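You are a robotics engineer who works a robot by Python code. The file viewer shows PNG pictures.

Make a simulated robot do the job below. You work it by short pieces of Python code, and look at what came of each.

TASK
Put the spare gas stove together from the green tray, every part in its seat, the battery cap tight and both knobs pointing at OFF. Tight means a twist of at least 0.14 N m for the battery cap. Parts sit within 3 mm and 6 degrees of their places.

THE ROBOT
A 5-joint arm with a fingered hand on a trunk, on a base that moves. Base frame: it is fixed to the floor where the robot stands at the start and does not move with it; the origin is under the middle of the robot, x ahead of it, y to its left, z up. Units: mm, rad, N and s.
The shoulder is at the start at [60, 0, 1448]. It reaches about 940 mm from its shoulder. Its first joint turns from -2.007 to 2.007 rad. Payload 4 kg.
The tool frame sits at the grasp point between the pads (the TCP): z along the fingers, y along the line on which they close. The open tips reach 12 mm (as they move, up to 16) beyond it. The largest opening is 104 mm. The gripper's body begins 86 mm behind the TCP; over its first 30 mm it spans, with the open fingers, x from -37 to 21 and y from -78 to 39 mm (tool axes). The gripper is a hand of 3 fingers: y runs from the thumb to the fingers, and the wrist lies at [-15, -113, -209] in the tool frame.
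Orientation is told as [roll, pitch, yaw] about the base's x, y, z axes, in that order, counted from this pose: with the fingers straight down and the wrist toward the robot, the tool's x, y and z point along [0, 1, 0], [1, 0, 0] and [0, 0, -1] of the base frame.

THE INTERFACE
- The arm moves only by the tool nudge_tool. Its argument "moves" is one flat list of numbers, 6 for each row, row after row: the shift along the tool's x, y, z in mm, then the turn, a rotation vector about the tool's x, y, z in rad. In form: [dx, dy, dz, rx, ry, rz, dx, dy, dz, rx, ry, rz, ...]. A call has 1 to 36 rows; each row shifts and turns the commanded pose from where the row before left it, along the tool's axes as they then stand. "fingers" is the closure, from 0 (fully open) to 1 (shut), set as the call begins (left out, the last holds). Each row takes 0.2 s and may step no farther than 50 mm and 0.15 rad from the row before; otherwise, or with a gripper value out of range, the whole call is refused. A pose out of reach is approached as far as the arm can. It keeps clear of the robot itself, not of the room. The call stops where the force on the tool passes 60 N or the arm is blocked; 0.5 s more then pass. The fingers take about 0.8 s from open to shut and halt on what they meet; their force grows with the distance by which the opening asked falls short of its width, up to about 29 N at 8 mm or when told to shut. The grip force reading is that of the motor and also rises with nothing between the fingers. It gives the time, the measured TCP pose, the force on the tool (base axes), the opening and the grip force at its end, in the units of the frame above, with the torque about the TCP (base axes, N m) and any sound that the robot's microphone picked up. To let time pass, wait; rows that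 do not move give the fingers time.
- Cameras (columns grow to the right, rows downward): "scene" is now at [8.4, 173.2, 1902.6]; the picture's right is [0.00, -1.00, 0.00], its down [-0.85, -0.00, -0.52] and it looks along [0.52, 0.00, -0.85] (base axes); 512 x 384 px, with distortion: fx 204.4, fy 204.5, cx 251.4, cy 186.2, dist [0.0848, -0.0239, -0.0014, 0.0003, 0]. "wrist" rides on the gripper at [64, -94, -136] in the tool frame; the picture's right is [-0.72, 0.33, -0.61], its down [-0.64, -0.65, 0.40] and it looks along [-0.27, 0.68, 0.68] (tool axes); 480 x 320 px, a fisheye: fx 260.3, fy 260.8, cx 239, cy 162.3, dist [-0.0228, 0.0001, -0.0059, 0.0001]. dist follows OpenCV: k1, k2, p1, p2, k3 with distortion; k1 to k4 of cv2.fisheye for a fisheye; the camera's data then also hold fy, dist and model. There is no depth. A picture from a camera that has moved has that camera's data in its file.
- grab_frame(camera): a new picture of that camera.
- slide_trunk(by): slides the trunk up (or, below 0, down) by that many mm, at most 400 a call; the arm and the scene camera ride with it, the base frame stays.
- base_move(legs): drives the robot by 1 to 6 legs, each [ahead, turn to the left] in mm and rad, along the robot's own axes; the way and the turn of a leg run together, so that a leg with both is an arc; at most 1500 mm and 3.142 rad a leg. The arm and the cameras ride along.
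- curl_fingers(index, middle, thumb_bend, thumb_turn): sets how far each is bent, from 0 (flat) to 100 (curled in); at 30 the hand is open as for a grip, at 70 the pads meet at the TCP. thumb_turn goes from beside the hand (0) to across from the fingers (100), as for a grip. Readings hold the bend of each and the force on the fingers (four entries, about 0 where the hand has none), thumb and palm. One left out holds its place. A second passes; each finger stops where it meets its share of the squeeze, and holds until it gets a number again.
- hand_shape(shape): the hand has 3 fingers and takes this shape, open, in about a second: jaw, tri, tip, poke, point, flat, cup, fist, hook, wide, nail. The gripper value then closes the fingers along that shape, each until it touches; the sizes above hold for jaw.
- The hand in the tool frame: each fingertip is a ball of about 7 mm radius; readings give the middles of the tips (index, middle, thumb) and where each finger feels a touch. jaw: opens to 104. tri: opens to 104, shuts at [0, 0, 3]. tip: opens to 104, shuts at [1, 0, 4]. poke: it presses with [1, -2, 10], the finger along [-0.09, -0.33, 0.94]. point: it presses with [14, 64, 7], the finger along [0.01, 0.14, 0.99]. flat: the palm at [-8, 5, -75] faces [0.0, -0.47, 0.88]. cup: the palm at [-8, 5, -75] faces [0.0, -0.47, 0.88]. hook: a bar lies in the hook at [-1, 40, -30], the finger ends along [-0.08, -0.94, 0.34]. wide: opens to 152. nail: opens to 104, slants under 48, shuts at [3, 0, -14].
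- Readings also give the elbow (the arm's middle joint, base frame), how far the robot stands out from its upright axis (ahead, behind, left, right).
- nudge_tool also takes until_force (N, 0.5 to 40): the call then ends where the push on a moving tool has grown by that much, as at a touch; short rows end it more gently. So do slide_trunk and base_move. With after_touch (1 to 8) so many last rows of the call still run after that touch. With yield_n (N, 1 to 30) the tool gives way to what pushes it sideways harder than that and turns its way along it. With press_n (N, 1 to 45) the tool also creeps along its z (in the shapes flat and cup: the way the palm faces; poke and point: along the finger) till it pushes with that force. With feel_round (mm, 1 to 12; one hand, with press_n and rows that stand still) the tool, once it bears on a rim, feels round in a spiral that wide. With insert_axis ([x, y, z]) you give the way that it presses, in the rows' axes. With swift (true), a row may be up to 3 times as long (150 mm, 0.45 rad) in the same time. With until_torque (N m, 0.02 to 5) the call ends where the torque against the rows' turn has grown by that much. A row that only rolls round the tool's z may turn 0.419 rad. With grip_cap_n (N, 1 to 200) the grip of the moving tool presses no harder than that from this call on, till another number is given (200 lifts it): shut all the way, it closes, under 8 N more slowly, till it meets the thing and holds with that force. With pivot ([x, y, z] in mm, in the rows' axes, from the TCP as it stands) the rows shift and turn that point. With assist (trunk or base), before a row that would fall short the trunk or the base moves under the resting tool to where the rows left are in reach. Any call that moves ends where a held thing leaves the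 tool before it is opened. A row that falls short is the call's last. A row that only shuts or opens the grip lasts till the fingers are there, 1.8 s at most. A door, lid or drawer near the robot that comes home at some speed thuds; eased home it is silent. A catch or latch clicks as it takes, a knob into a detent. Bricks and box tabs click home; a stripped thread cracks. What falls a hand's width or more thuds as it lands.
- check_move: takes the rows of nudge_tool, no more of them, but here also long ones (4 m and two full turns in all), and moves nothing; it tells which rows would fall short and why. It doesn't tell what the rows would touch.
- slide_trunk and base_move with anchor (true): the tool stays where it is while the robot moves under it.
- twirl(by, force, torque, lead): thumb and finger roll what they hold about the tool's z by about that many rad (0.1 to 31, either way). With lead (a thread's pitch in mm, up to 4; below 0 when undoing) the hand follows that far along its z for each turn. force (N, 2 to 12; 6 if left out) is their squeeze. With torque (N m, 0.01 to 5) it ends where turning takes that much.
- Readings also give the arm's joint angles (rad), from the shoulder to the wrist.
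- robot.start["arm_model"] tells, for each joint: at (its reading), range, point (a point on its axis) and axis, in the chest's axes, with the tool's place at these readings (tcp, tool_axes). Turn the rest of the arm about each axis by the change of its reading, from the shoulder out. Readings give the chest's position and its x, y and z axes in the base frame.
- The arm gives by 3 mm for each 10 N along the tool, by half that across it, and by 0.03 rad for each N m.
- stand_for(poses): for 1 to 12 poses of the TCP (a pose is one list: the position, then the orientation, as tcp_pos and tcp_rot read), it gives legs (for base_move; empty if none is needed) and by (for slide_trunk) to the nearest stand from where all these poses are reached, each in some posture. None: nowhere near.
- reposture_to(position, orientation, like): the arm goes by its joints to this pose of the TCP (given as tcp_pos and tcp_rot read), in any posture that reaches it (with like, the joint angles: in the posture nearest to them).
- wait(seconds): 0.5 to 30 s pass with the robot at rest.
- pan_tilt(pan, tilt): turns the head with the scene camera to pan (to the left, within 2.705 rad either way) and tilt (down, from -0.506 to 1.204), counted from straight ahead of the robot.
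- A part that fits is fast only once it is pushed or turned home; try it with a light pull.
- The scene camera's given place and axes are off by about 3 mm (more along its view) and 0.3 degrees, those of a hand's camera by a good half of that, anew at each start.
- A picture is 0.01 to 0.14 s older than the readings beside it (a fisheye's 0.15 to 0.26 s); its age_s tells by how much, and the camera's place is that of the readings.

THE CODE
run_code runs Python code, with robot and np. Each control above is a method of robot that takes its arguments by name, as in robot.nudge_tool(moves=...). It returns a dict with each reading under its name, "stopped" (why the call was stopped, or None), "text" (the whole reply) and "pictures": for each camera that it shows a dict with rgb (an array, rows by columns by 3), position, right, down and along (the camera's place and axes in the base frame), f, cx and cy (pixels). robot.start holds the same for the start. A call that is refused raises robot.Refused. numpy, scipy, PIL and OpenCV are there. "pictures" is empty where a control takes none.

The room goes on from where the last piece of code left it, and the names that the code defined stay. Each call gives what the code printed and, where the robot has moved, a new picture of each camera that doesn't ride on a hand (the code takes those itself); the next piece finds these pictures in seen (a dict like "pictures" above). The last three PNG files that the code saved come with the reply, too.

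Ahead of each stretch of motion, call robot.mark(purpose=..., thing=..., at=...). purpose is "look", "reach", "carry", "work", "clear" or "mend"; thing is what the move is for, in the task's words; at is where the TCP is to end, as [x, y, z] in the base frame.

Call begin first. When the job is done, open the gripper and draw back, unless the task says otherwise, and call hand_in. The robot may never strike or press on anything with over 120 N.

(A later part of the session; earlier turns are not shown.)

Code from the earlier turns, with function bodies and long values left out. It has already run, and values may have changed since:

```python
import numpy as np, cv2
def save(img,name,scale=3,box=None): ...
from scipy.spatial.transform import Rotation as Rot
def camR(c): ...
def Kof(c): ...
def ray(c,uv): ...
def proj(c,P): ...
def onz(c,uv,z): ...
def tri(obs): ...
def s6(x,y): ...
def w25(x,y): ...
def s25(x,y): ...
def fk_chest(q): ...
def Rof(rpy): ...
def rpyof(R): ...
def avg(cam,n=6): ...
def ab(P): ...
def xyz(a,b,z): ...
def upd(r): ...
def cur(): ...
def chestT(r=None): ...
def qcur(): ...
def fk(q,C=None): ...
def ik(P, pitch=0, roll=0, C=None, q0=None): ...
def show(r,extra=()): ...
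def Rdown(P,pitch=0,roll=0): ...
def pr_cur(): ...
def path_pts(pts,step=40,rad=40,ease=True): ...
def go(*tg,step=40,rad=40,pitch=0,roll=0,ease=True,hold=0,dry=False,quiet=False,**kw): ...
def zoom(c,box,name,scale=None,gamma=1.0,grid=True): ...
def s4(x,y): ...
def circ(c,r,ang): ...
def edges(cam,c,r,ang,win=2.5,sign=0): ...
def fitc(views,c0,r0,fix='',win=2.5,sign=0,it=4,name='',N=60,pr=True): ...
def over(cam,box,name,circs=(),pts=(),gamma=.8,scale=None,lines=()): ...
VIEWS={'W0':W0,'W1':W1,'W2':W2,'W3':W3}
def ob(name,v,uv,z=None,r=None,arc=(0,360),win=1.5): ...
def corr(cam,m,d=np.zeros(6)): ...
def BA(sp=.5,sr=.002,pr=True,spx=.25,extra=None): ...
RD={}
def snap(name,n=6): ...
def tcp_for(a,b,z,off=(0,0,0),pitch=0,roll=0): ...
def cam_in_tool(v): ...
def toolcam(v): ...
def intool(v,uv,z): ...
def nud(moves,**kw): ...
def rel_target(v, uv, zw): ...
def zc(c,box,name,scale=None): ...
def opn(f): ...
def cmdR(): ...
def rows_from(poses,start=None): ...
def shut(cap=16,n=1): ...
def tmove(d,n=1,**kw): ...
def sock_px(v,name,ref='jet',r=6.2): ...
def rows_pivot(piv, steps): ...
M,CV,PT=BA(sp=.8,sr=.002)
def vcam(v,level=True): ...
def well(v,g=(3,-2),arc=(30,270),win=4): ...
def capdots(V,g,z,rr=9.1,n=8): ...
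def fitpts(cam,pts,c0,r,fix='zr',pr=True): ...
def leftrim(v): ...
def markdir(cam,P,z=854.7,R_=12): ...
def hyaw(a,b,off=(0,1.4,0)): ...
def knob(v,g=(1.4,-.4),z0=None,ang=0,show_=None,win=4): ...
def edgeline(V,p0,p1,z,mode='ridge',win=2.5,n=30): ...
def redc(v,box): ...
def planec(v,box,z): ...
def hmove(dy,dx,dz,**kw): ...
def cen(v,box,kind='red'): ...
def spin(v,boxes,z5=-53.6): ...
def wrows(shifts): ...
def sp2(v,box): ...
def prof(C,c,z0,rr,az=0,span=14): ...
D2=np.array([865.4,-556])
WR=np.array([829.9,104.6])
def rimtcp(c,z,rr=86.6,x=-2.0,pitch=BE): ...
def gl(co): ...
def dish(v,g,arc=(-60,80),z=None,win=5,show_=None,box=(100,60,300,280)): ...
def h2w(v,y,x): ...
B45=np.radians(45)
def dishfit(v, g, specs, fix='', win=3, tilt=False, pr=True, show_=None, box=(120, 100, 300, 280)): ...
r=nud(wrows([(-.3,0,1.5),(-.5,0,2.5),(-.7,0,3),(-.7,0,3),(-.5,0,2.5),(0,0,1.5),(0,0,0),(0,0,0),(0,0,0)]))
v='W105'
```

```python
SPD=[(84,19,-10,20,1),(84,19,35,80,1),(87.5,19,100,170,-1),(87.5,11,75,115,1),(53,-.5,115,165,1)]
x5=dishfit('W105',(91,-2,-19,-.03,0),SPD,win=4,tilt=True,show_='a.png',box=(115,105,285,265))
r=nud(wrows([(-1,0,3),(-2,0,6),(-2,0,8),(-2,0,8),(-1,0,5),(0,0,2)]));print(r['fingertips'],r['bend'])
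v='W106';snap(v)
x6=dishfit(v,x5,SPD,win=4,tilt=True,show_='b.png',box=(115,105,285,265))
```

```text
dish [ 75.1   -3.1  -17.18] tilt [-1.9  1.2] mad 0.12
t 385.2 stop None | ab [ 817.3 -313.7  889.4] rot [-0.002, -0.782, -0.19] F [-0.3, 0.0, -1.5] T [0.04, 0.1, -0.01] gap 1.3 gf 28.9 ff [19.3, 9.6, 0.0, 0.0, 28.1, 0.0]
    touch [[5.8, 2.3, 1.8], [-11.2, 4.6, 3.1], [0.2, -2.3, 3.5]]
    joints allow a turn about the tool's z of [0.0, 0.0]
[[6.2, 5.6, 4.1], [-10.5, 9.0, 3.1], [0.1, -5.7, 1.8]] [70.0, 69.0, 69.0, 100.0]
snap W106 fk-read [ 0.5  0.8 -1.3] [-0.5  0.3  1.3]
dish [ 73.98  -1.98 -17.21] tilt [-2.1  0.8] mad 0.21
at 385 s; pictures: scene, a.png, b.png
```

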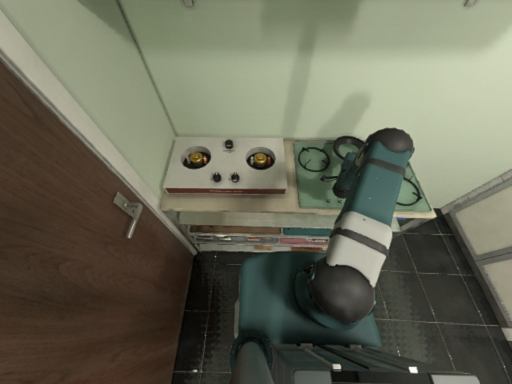

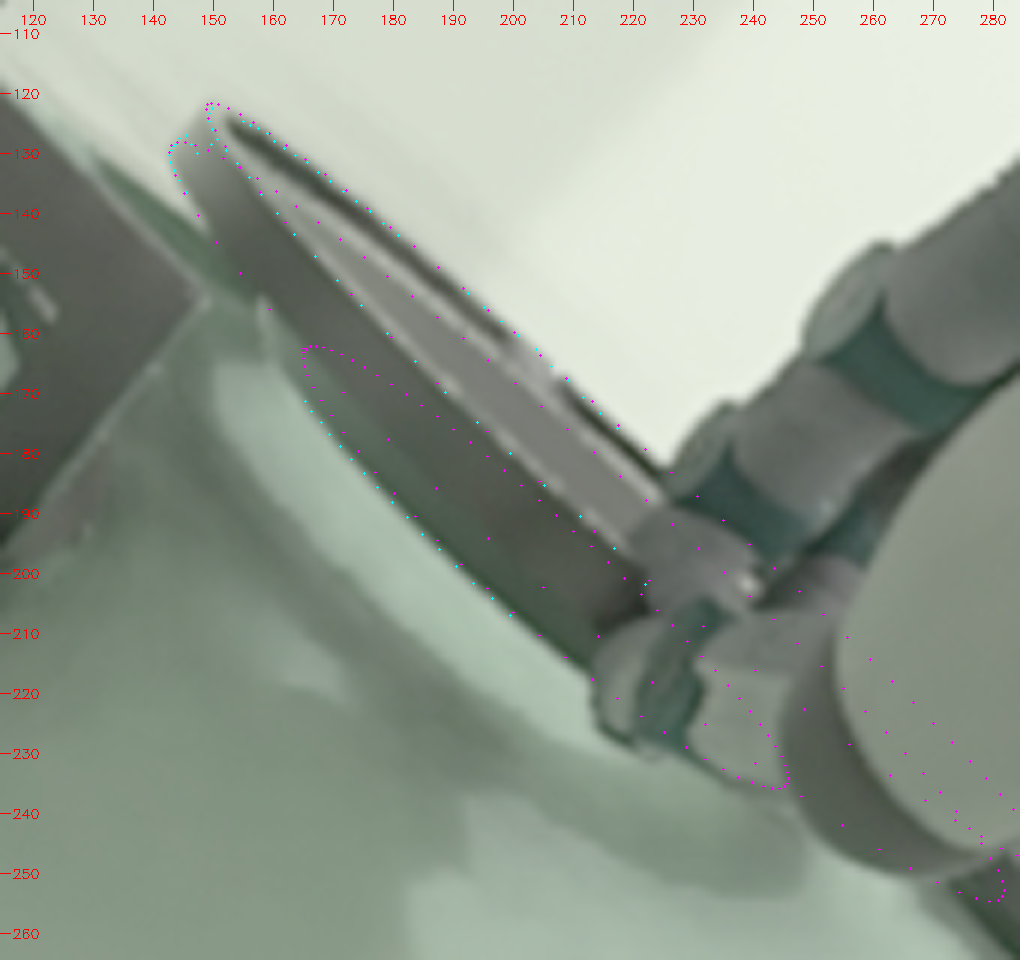

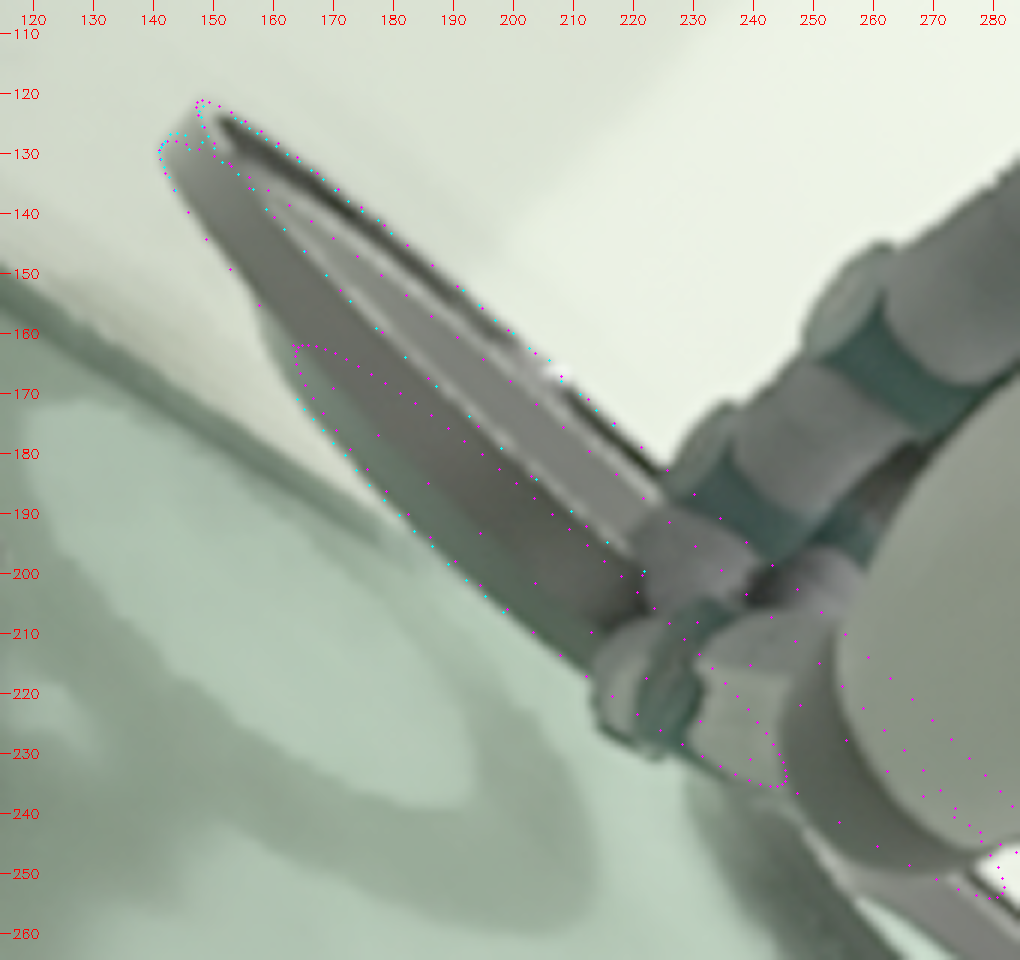

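```python
x6=dishfit('W106',(89.5,-3,-20,-.035,0.01),SPD[:4],fix='y',win=4,tilt=True,show_='b.png',box=(115,105,285,265))
WRt=np.array([827.5,105.5]);WLt=np.array([830,426.5])
Q=rimtcp(WRt,940,rr=88,x=-2,pitch=B45)
p=ab(cur()[0])
r=go(xyz(p[0]-12,p[1]+15,960),xyz(750,50,962),Q,pitch=B45,step=28,rad=40);print(r['fingertips'])
v='W107';snap(v);save(VIEWS[v]['rgb'],'a.png',2)
```

```text
dish [ 89.5   -0.38 -18.96] tilt [-1.9  0.7] mad 0.13
t 389.6 stop None | ab [740.7  90.1 939.4] rot [0.007, -0.782, 0.47] F [0.3, 0.4, -1.3] T [-0.05, 0.1, 0.03] gap 1.0 gf 29.0 ff [19.4, 9.7, 0.0, 0.0, 29.2, 0.1]
    touch [[6.4, 3.5, 2.8], [-11.9, 2.8, 2.8], [-0.4, -2.0, 3.7]]
    joints allow a turn about the tool's z of [0.0, 0.0]
   err [ 0.4 -1.  -0.6]
[[6.0, 5.0, 4.2], [-12.3, 6.3, 3.3], [0.2, -6.3, 2.8]]
snap W107 fk-read [-0.5  2.5 -0.4] [-1.8 -0.9 -0.9]
at 390 s; pictures: scene, b.png, a.png
```

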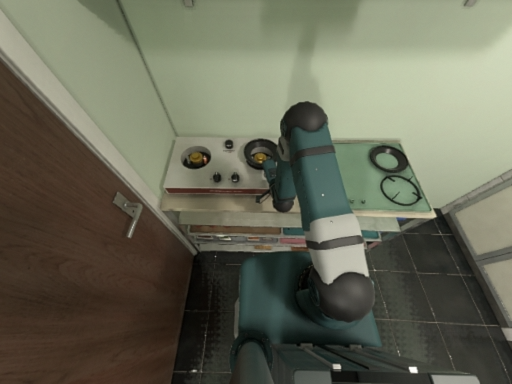

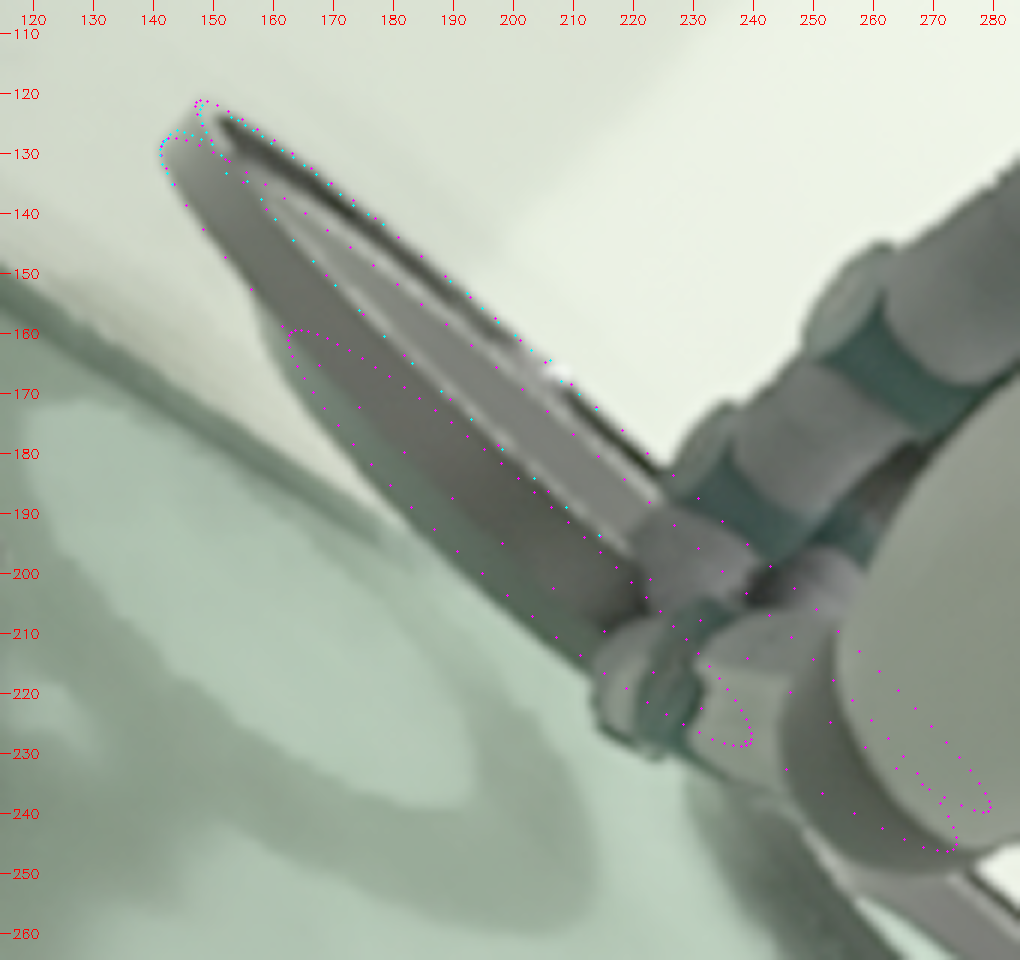

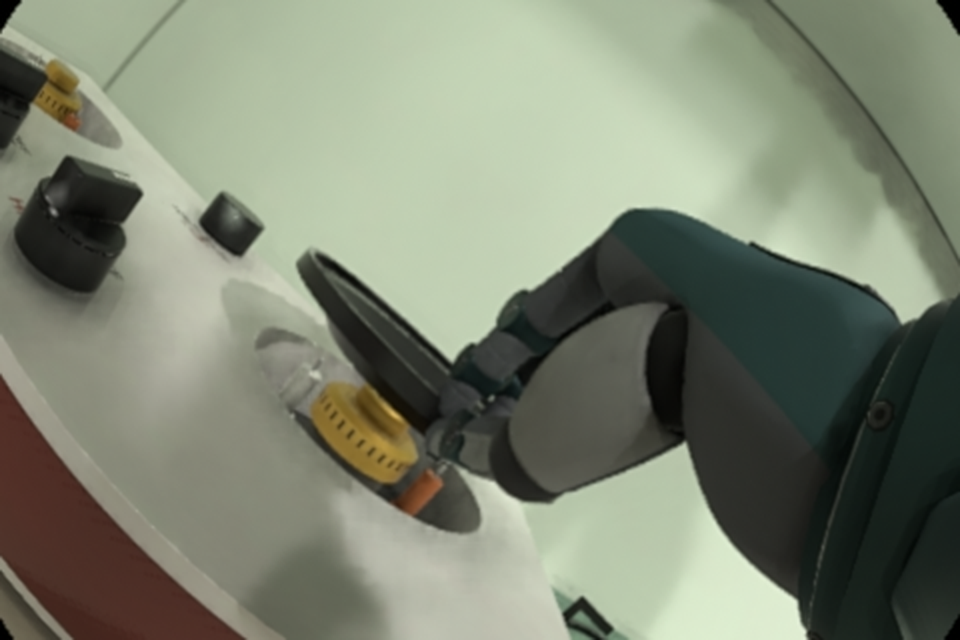

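```python
v='W107';V=vcam(v);zt=RD[v]['tcp_pos'][2]
x7=dishfit(v,(89.5,-3,-20,-.045,0.01),SPD[:4],fix='y',win=4,tilt=True,show_='b.png',box=(115,105,285,275))
wa=fitc([(V,20,130),(V,140,330)],(90,-2,892.6-zt),75.07,fix='zr',win=5,name='rim z read',N=80,it=6)
wb=fitc([(V,20,130),(V,140,330)],wa[:3],75.07,fix='r',win=2,name='rim',N=80,it=6);print(892.6-zt)
over(V,(115,145,255,285),'a.png',[wb],[(wb[0],wb[1],wb[2]+16.4)],gamma=.6)
```

```text
dish [ 89.5   -5.28 -18.62] tilt [-1.   2.7] mad 0.1
rim z read [ 99.03  -0.05 -46.8   75.07] n 112 mad 0.37
rim [ 94.76  -0.36 -45.57  75.07] n 123 mad 0.37
-46.799999999999955
at 390 s; pictures: b.png, a.png
```

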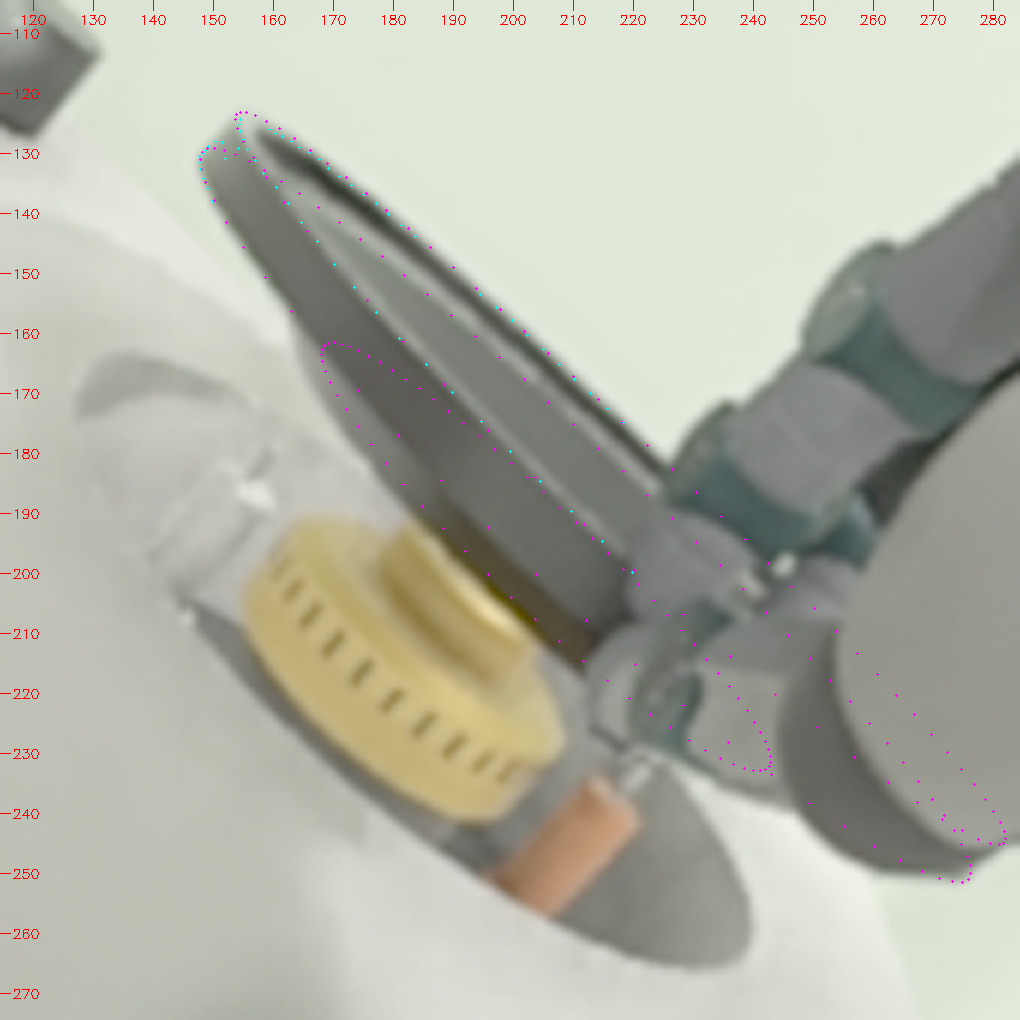

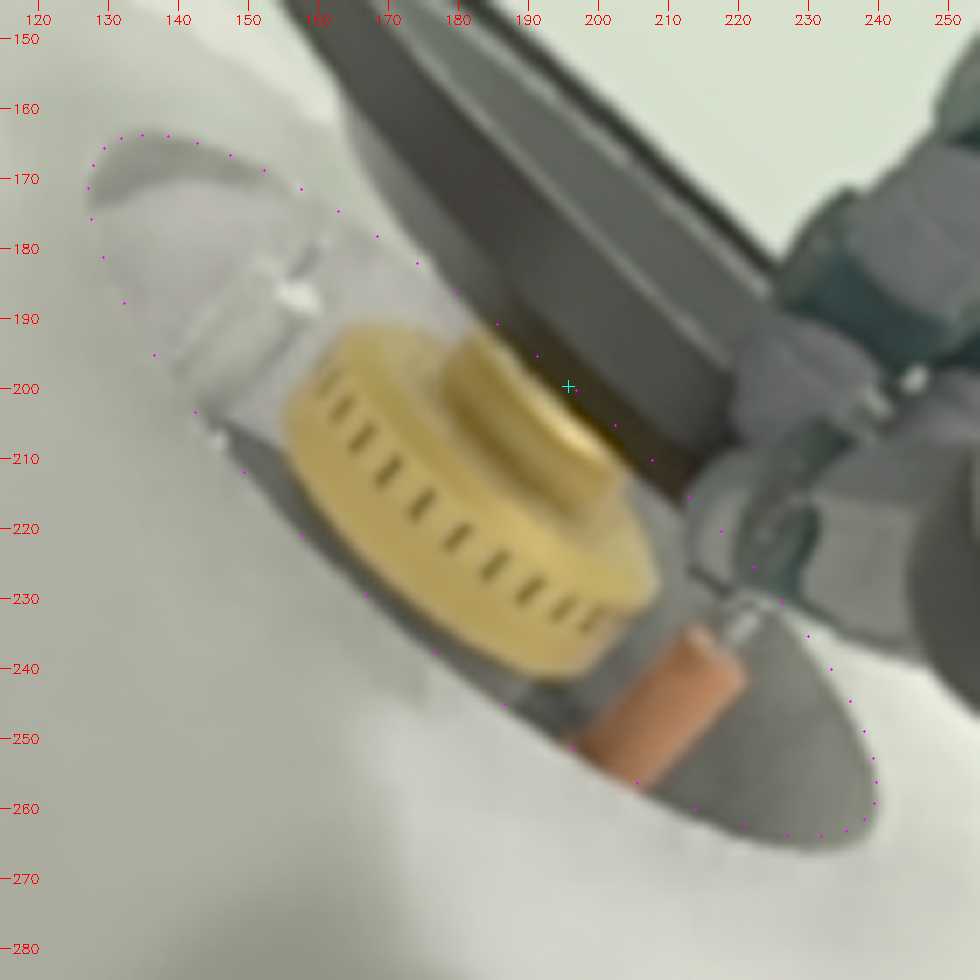

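```python
an=np.arange(0,360,15);print([(int(a),tuple(proj(V,circ(wb[:3],75.07,np.radians([a])))[0].round(0))) for a in an])
wc=fitc([(V,45,85),(V,150,185),(V,200,295)],wb[:3],75.07,fix='r',win=2,name='rim',N=40,it=4)
S7=avg('scene',12)
print(ab(np.array(S7['position'])))
over(S7,(235,132,290,182),'a.png',[(WR[0],WR[1],892.6,75.07),(WR[0],WR[1]-4,939.4,87.5)],gamma=.6)
```

```text
[(0, (np.float64(186.0), np.float64(191.0))), (15, (np.float64(174.0), np.float64(182.0))), (30, (np.float64(163.0), np.float64(175.0))), (45, (np.float64(152.0), np.float64(169.0))), (60, (np.float64(143.0), np.float64(165.0))), (75, (np.float64(135.0), np.float64(164.0))), (90, (np.float64(129.0), np.float64(166.0))), (105, (np.float64(127.0), np.float64(171.0))), (120, (np.float64(129.0), np.float64(181.0))), (135, (np.float64(137.0), np.float64(195.0))), (150, (np.float64(149.0), np.float64(212.0))), (165, (np.float64(167.0), np.float64(230.0))), (180, (np.float64(187.0), np.float64(245.0))), (195, (np.float64(206.0), np.float64(256.0))), (210, (np.float64(221.0), np.float64(263.0))), (225, (np.float64(232.0), np.float64(264.0))), (240, (np.float64(238.0), np.float64(262.0))), (255, (np.float64(240.0), np.float64(256.0))), (270, (np.float64(238.0), np.float64(249.0))), (285, (np.float64(233.0), np.float64(240.0))), (300, (np.float64(226.0), np.float64(231.0))), (315, (np.float64(218.0), np.float64(220.0))), (330, (np.float64(208.0), np.float64(210.0))), (345, (np.float64(197.0), np.float64(200.0)))]
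rim [ 93.41   0.39 -45.33  75.07] n 103 mad 0.25
[ 169.247  149.839 1688.6  ]
at 390 s; pictures: a.png
```

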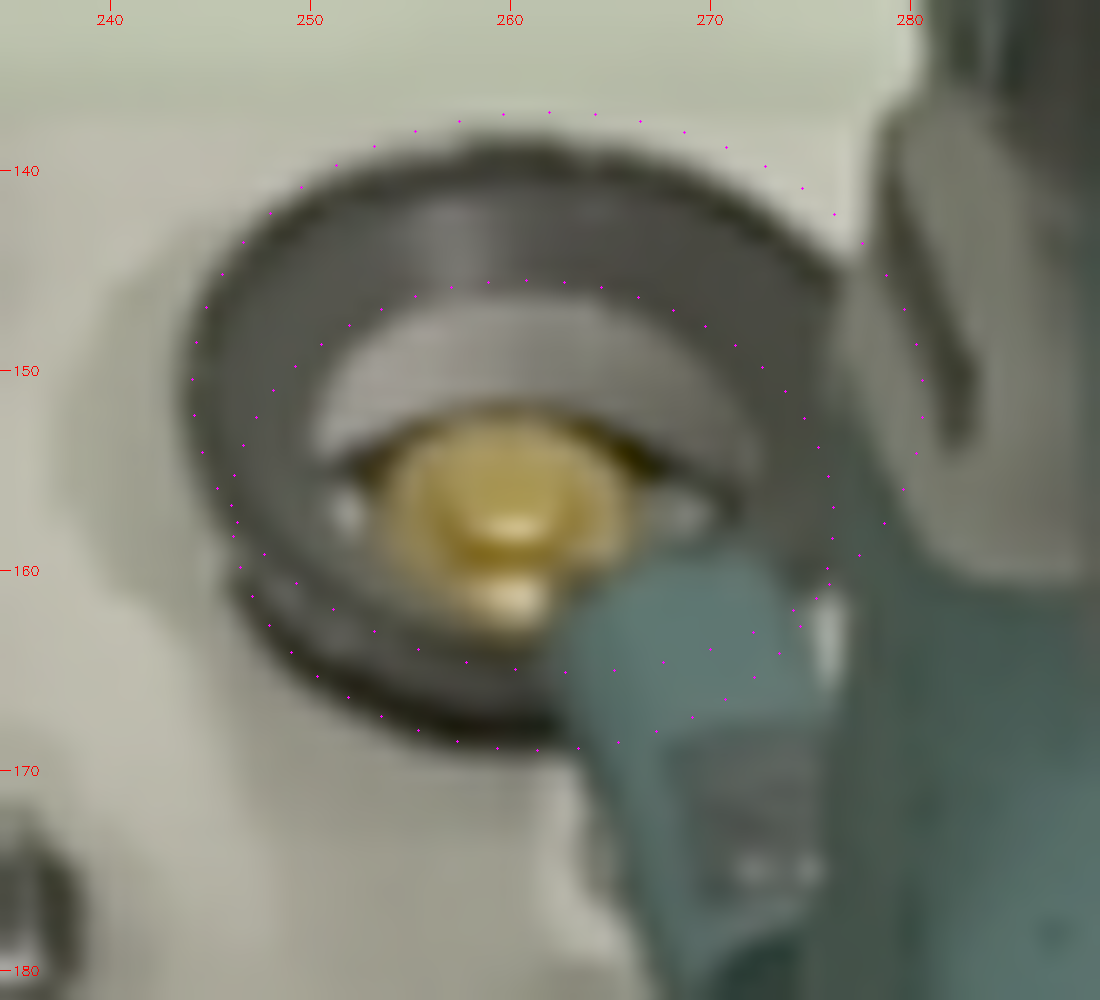

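```python
sh=fitc([(S7,-80,100)],(828,102,920.5),51.5,fix='zr',win=1.5,sign=-1,name='dish hole',N=60)
so=fitc([(S7,-40,110)],(828,102,937.5),87.5,fix='zr',win=1.5,sign=1,name='dish rim',N=60)
sc_=fitc([(S7,-70,120)],(829,104,893),33,fix='z',win=1.5,sign=-1,name='crown',N=60)
sw=fitc([(S7,120,180)],(829,104,892.6),75.07,fix='zrb',win=1.5,sign=1,name='well',N=60)
swl=fitc([(S7,0,360)],(832,426,892.6),75.07,fix='z',win=1.5,name='left well',N=90)
print(ab(onz(S7,np.array([[260.3,157.8]]),909)))
p,R=cur();yw=rpyof(R)[2];Lv=Rot.from_euler('z',yw).as_matrix()
nrm=Lv@Rot.from_rotvec([x7[4],-x7[3],0]).apply([0,0,1]);nT=R.T@nrm
for pi_,ro in ((45,0),(46,.04),(46,-.04)):
    Rn=Rdown(p,np.radians(pi_),ro);print(pi_,ro,np.degrees(Lv.T@Rn@nT).round(1))
```

```text
dish hole [823.36 107.35 920.5   51.5 ] n 59 mad 0.12
dish rim [823.92 105.59 937.5   87.5 ] n 60 mad 0.15
crown [824.78 110.09 893.    31.09] n 60 mad 0.13
well [825.33 104.   892.6   75.07] n 60 mad 0.19
left well [829.13 430.74 892.6   73.75] n 90 mad 0.11
[[810.308 109.552 909.   ]]
45 0 [ 0.8 -2.4 57.2]
46 0.04 [-0.3 -4.7 57.1]
46 -0.04 [-0.2 -0.1 57.3]
at 390 s; pictures: none, as the robot has not moved
```

```python
def place_pose(cen_h,shift,pitch,roll):
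    # cen_h: held part's centre in the level hand frame (y,x,z); shift likewise
    p,R=cur();Lv=Rot.from_euler('z',rpyof(R)[2]).as_matrix()
    cT=R.T@(Lv@np.array(cen_h,float));tgt=p+Lv@(np.array(cen_h,float)+np.array(shift,float));Q=p.copy()
    for _ in range(5): Q=tgt-Rdown(Q,pitch,roll)@cT
    return Q
PI,RO=np.radians(45.3),-.038
Q=place_pose((88.4,-4.2,-12),(2.5,4,-21),PI,RO);print(ab(Q))
r=go(Q,pitch=PI,roll=RO,step=5,until_force=5);print(r['fingertips'])
v='W108';snap(v);V=vcam(v);zt=RD[v]['tcp_pos'][2]
x8=dishfit(v,(90,-4,-18.5,-.01,0.01),SPD[:4],fix='y',win=4,tilt=True,show_='b.png',box=(115,105,285,275))
S8=avg('scene',12);zoom(S8,(235,132,290,182),'a.png',gamma=.6)
```

```text
[742.355  94.08  917.437]
t 391.4 stop None | ab [743.5  96.4 918. ] rot [-0.046, -0.789, 0.521] F [0.1, -0.1, -0.4] T [0.02, 0.1, -0.01] gap 1.0 gf 28.9 ff [18.8, 10.6, 0.0, 0.1, 29.1, 0.0]
    touch [[6.8, 3.3, 1.8], [-12.0, 3.6, 2.6], [0.4, -2.8, 5.0]]
    joints allow a turn about the tool's z of [0.0, 0.0]
   err [0.4 2.5 0.6]
[[5.4, 5.1, 2.3], [-12.3, 6.3, 3.3], [0.4, -7.0, 2.2]]
snap W108 fk-read [-0.  -0.2 -0.4] [ 0.3 -1.3 -1.4]
dish [ 90.    -8.5  -17.64] tilt [-0.5 -0.2] mad 0.1
at 391 s; pictures: scene, b.png, a.png
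```

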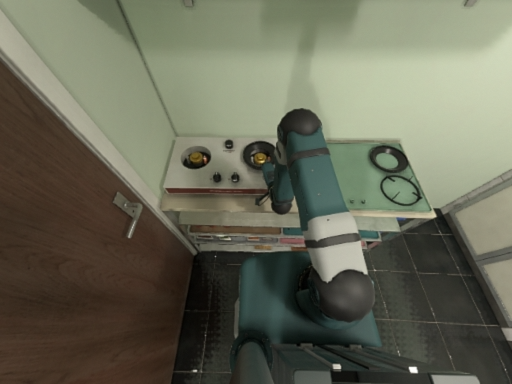

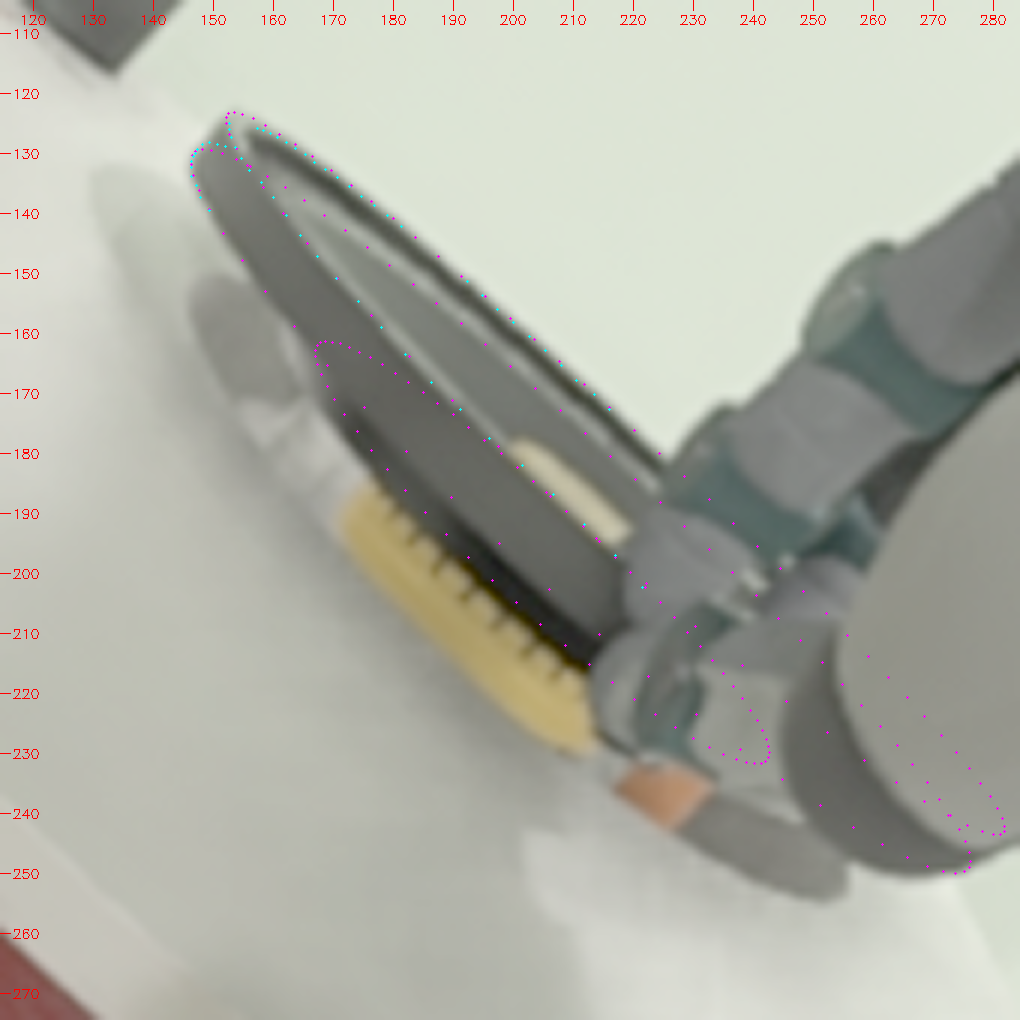

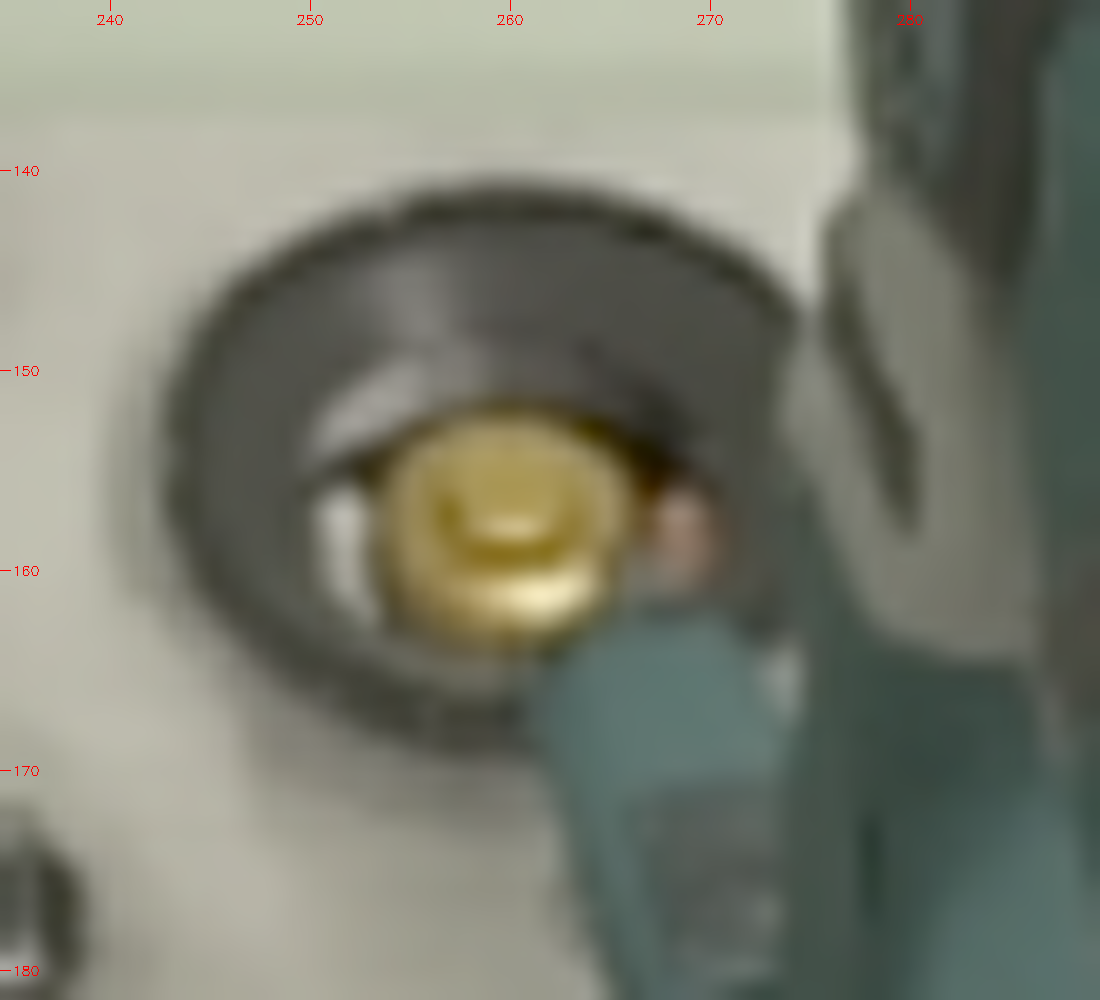

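```python
wc=fitc([(V,75,135),(V,205,262)],(90,-6,-24.5),75.07,fix='r',win=4,name='rim',N=40,it=6);print(892.6-zt)
over(V,(130,135,270,275),'a.png',[wc],[(wc[0],wc[1],wc[2]+16.4)],gamma=.6)
so=fitc([(S8,-40,110)],(826,108,918),87.5,fix='zr',win=1.5,sign=1,name='dish rim',N=60)
so=fitc([(S8,-40,110),(S8,110,180)],(826,108,918),87.5,fix='zr',win=1.5,sign=1,name='dish rim',N=60)
sc_=fitc([(S8,-70,120)],(829,104,893),33,fix='z',win=1.5,sign=-1,name='crown',N=60)
```

```text
rim [ 90.    -9.95 -23.47  75.07] n 75 mad 0.13
-25.399999999999977
dish rim [826.98 110.04 918.    87.5 ] n 60 mad 0.12
dish rim [825.08 111.1  918.    87.5 ] n 120 mad 0.25
crown [827.62 109.9  893.    29.76] n 60 mad 0.13
at 391 s; pictures: a.png
```

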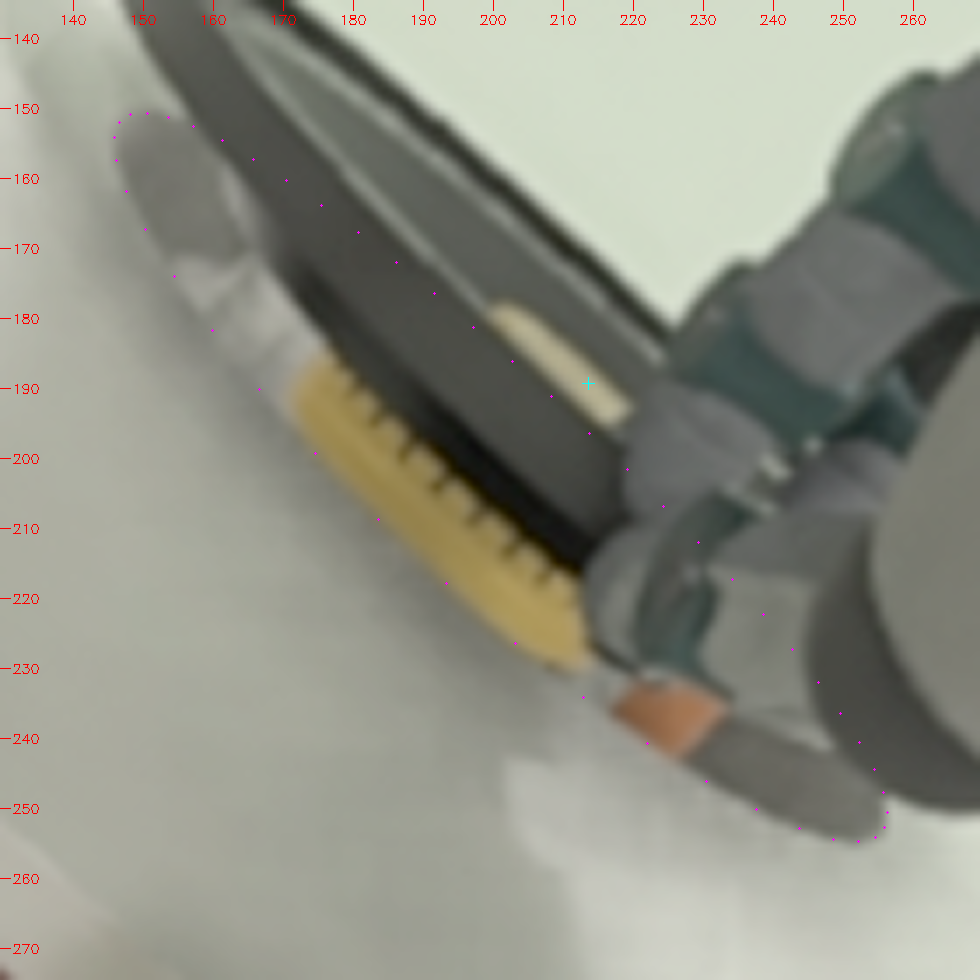

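```python
PI=np.radians(43)
Q=hmove(0,-1,-11)
r=go(Q,pitch=PI,roll=RO,step=1.5,ease=False,until_force=3);print(r['fingertips'])
v='W109';snap(v);V=vcam(v);zt=RD[v]['tcp_pos'][2]
x9=dishfit(v,(90,-8.5,-21,-.05,0.0),SPD[:3],fix='y',win=4,tilt=True,show_='b.png',box=(115,105,285,275))
```

```text
t 393.5 stop stopped in row 8: the force on the tool changed by as much as was asked; the commanded pose now lies on the row's line, as far along as the tool got | ab [743.1  94.4 910. ] rot [-0.052, -0.76, 0.526] F [0.1, -0.7, 0.7] T [-0.04, 0.08, 0.05] gap 1.1 gf 29.0 ff [20.4, 11.2, 0.0, 0.0, 32.0, 0.0]
    touch [[6.8, 3.4, 3.1], [-13.0, 3.5, 1.9], [0.1, -3.0, 3.8]]
    joints allow a turn about the tool's z of [0.0, 0.0]
    stopped in row 8 the force on the tool changed by as much as was asked; the commanded pose now lies on the row's line, as far along as the tool got
   err [-0.3 -1.1  3. ]
[[5.4, 5.1, 2.3], [-12.4, 7.3, 2.8], [0.4, -7.0, 2.2]]
snap W109 fk-read [-0.3  1.6 -0.2] [ 0.3 -0.1 -1.4]
dish [ 90.    -8.89 -20.46] tilt [-2.3 -0.5] mad 0.09
at 393 s; pictures: scene, b.png
```

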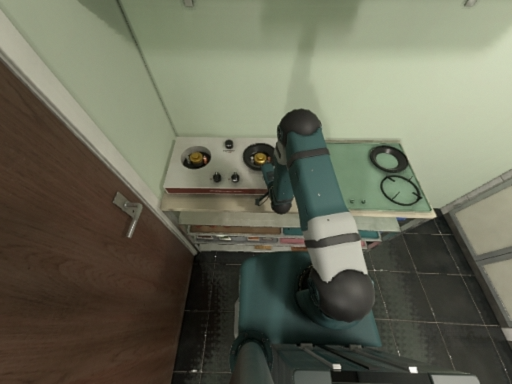

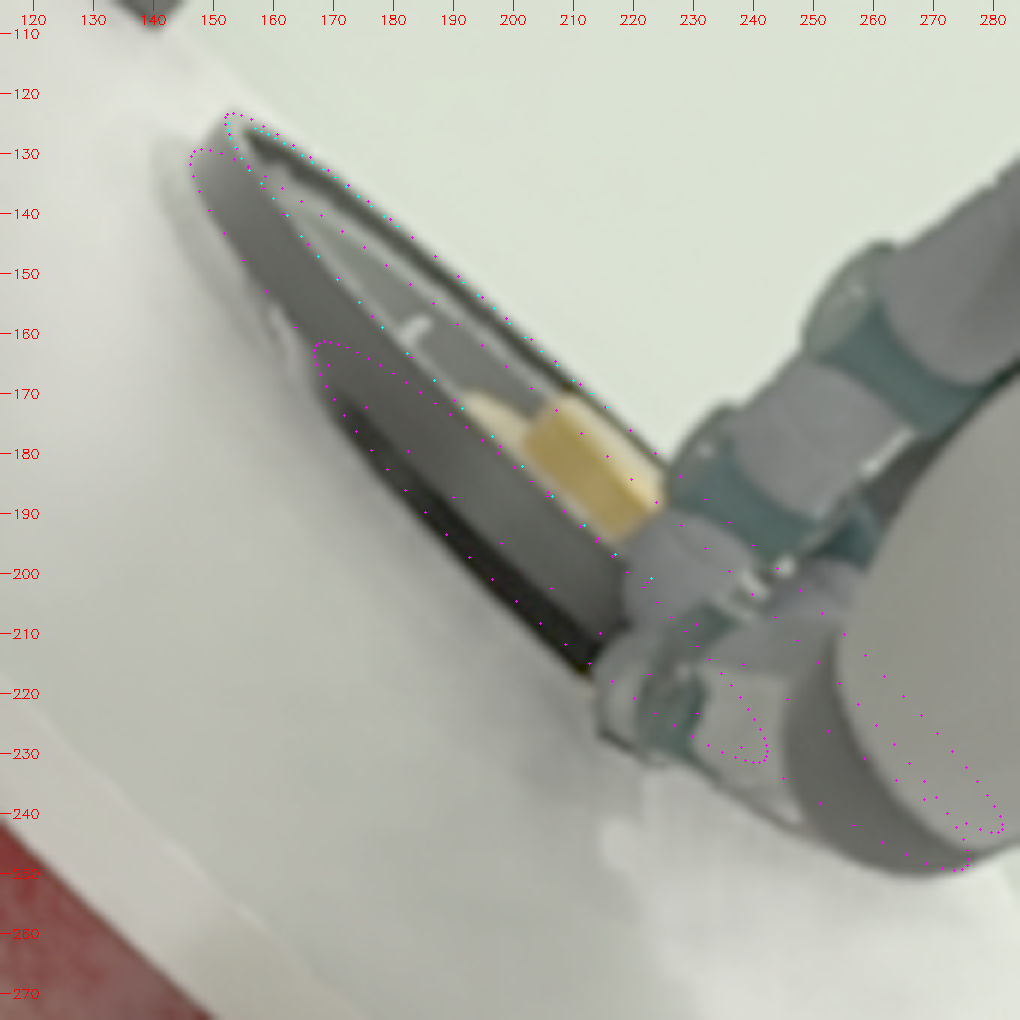

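```python
robot.mark(purpose='clear',thing='drip dish',at=[float(x) for x in hmove(-15,0,45)])
r=nud(wrows([(-.5,0,2.5),(-1,0,3.5),(-1,0,3),(-1,0,4)]),fingers=.76);print(r['fingertips'])
v='W110';snap(v);V=vcam(v);zt=RD[v]['tcp_pos'][2]
zoom(V,(110,115,290,285),'b.png',gamma=.45)
```

```text
t 394.7 stop None | ab [739.8  93.1 923.1] rot [-0.053, -0.757, 0.524] F [1.7, 0.2, 0.2] T [-0.01, -0.01, 0.0] gap 26.4 gf 0.1 ff [0.1, 0.0, 0.1, 0.0, 0.0, 0.1]
    joints allow a turn about the tool's z of [0.0, 0.0]
[[5.8, 19.8, 4.4], [-11.6, 19.2, 4.5], [0.7, -20.7, 1.9]]
snap W110 fk-read [-0.8  1.4 -0.4] [0.5 1.2 0.3]
at 395 s; pictures: scene, b.png
```

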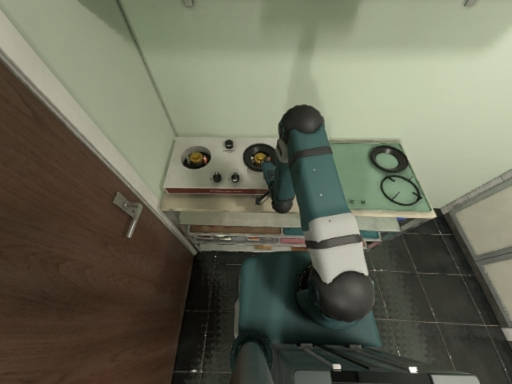

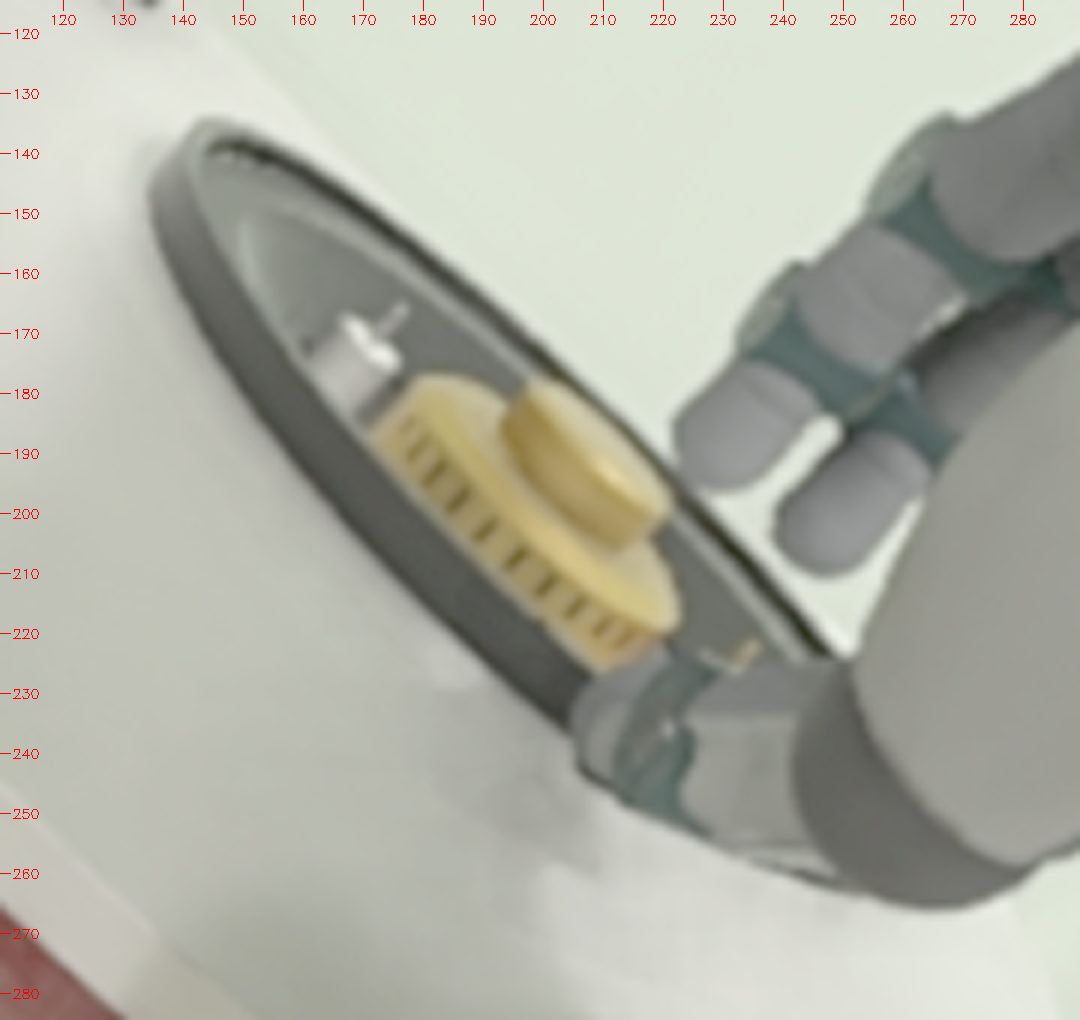

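```python
S9=avg('scene',12)
so=fitc([(S9,-40,110)],(826,108,900.6),87.5,fix='zr',win=1.5,sign=1,name='dish rim',N=60)
so=fitc([(S9,110,180)],(826,108,892.6),87.5,fix='zr',win=1.5,sign=1,name='dish rim foot',N=60)
x=dishfit('W110',(93,-8,-41,0,0),[(84,19,-20,20,1),(84,19,35,80,1),(87.5,11,95,170,1),(84,19,150,172,-1)],win=4,tilt=True)
print('elbow',ab(onz(CV['W57'],np.array([[240.2,85.5]]),854)))
zoom(VIEWS['W57'],(200,70,330,210),'a.png',gamma=.5)
over(S9,(372,165,430,212),'b.png',[(684,-550,829,82)],gamma=.6)
```

```text
dish rim [826.83 110.2  900.6   87.5 ] n 60 mad 0.0
dish rim foot [827.72 109.72 892.6   87.5 ] n 60 mad 0.12
dish [105.52  -7.81 -41.03] tilt [0.6 0.3] mad 0.11
elbow [[ 744.354 -497.514  854.   ]]
at 395 s; pictures: a.png, b.png
```

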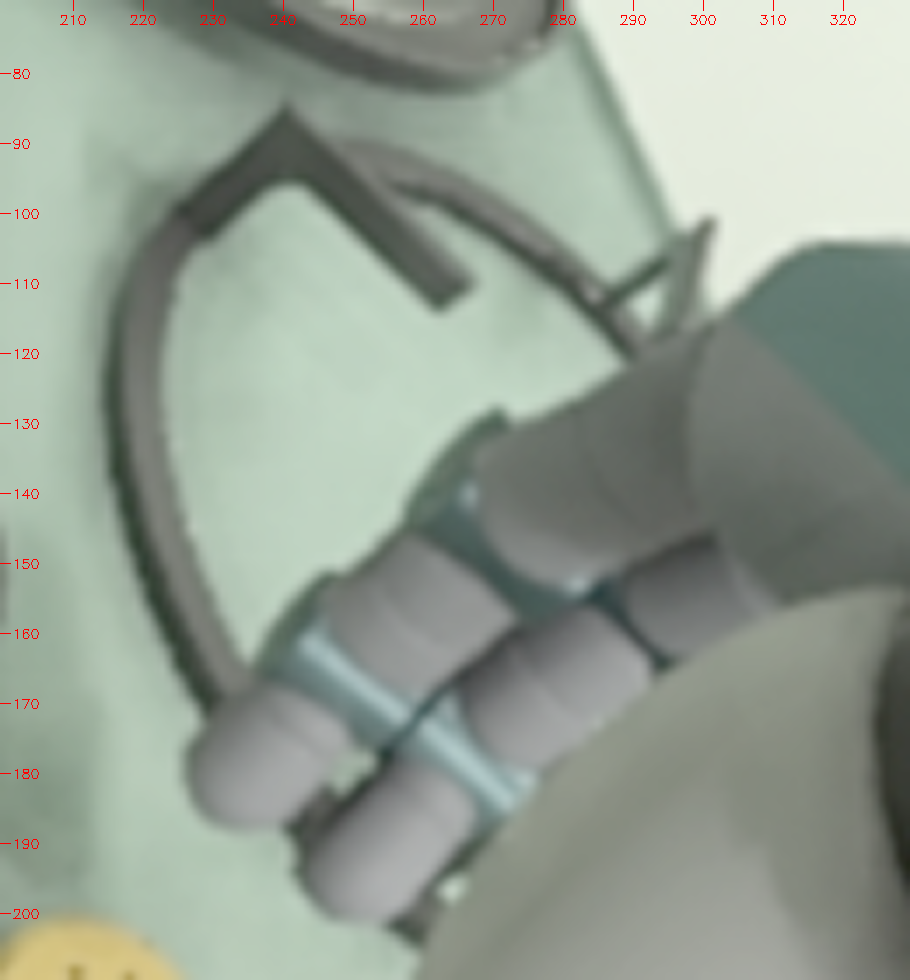

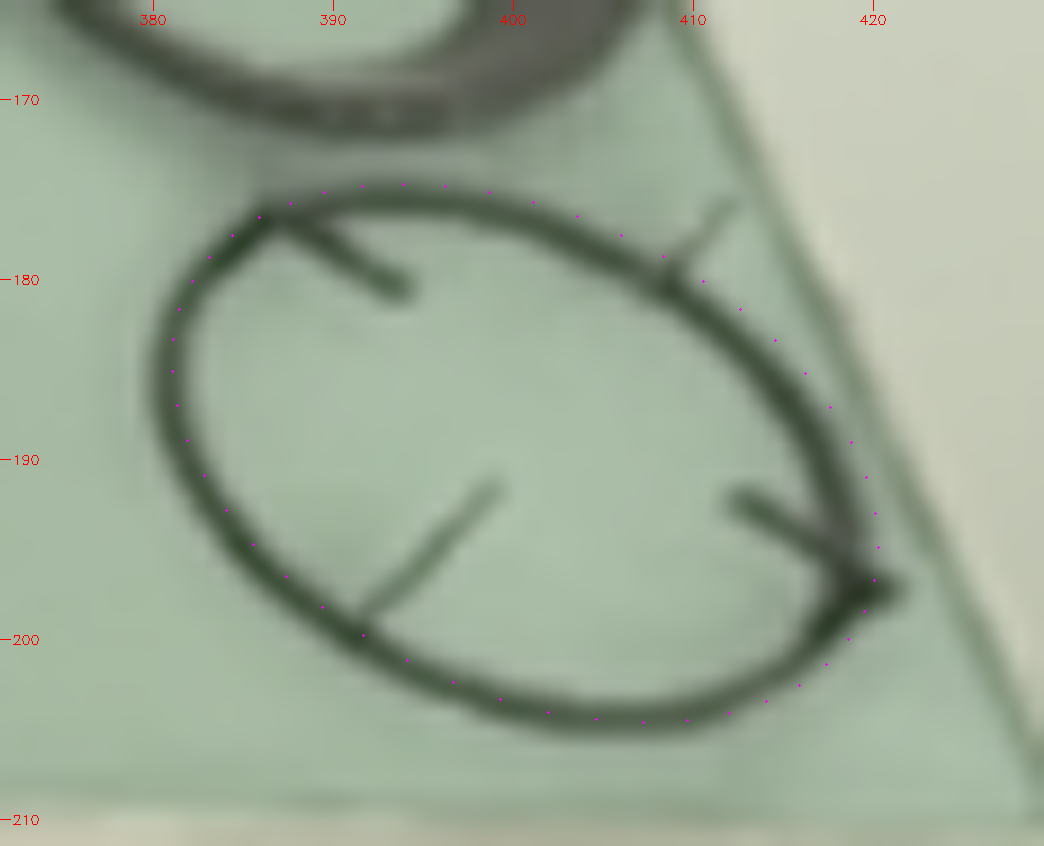

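```python
robot.mark(purpose='reach',thing='second drip dish',at=[float(x) for x in rimtcp(D2,843,rr=86.5,pitch=B45)])
Q=rimtcp(D2,885,rr=95,pitch=B45);p=ab(cur()[0])
r=go(xyz(p[0]-5,p[1]-10,955),xyz(755,-150,955),xyz(785,-440,925),Q,pitch=B45,rad=40,fingers=.89);print(r['fingertips'])
v='W111';snap(v);save(VIEWS[v]['rgb'],'b.png',2)
a_,b_=dish(v,(96,-2),arc=(-70,80),show_='a.png',box=(90,120,290,310))
print(823.5-RD[v]['tcp_pos'][2],h2w(v,a_[0],a_[1]),h2w(v,b_[0],b_[1]))
```

```text
t 398.7 stop None | ab [ 795.8 -492.9  886.1] rot [-0.007, -0.784, -0.413] F [0.2, -0.6, 1.2] T [-0.02, -0.01, 0.0] gap 11.0 gf 0.0 ff [0.0, 0.1, 0.0, 0.1, 0.1, 0.0]
    joints allow a turn about the tool's z of [0.0, 0.0]
   err [1.3 0.2 1.1]
[[6.0, 12.2, 3.9], [-11.4, 12.2, 3.9], [0.2, -13.1, 3.0]]
snap W111 fk-read [-1.5  1.5 -1. ] [-0.3 -0.8 -0.9]
hole [102.09  -4.37 -62.6   51.5 ] n 100 mad 0.12
hole z free [ 96.39  -3.47 -61.01  51.5 ] n 100 mad 0.12
-62.60000000000002 [ 871.095 -561.956] [ 867.317 -557.601]
at 399 s; pictures: scene, b.png, a.png
```

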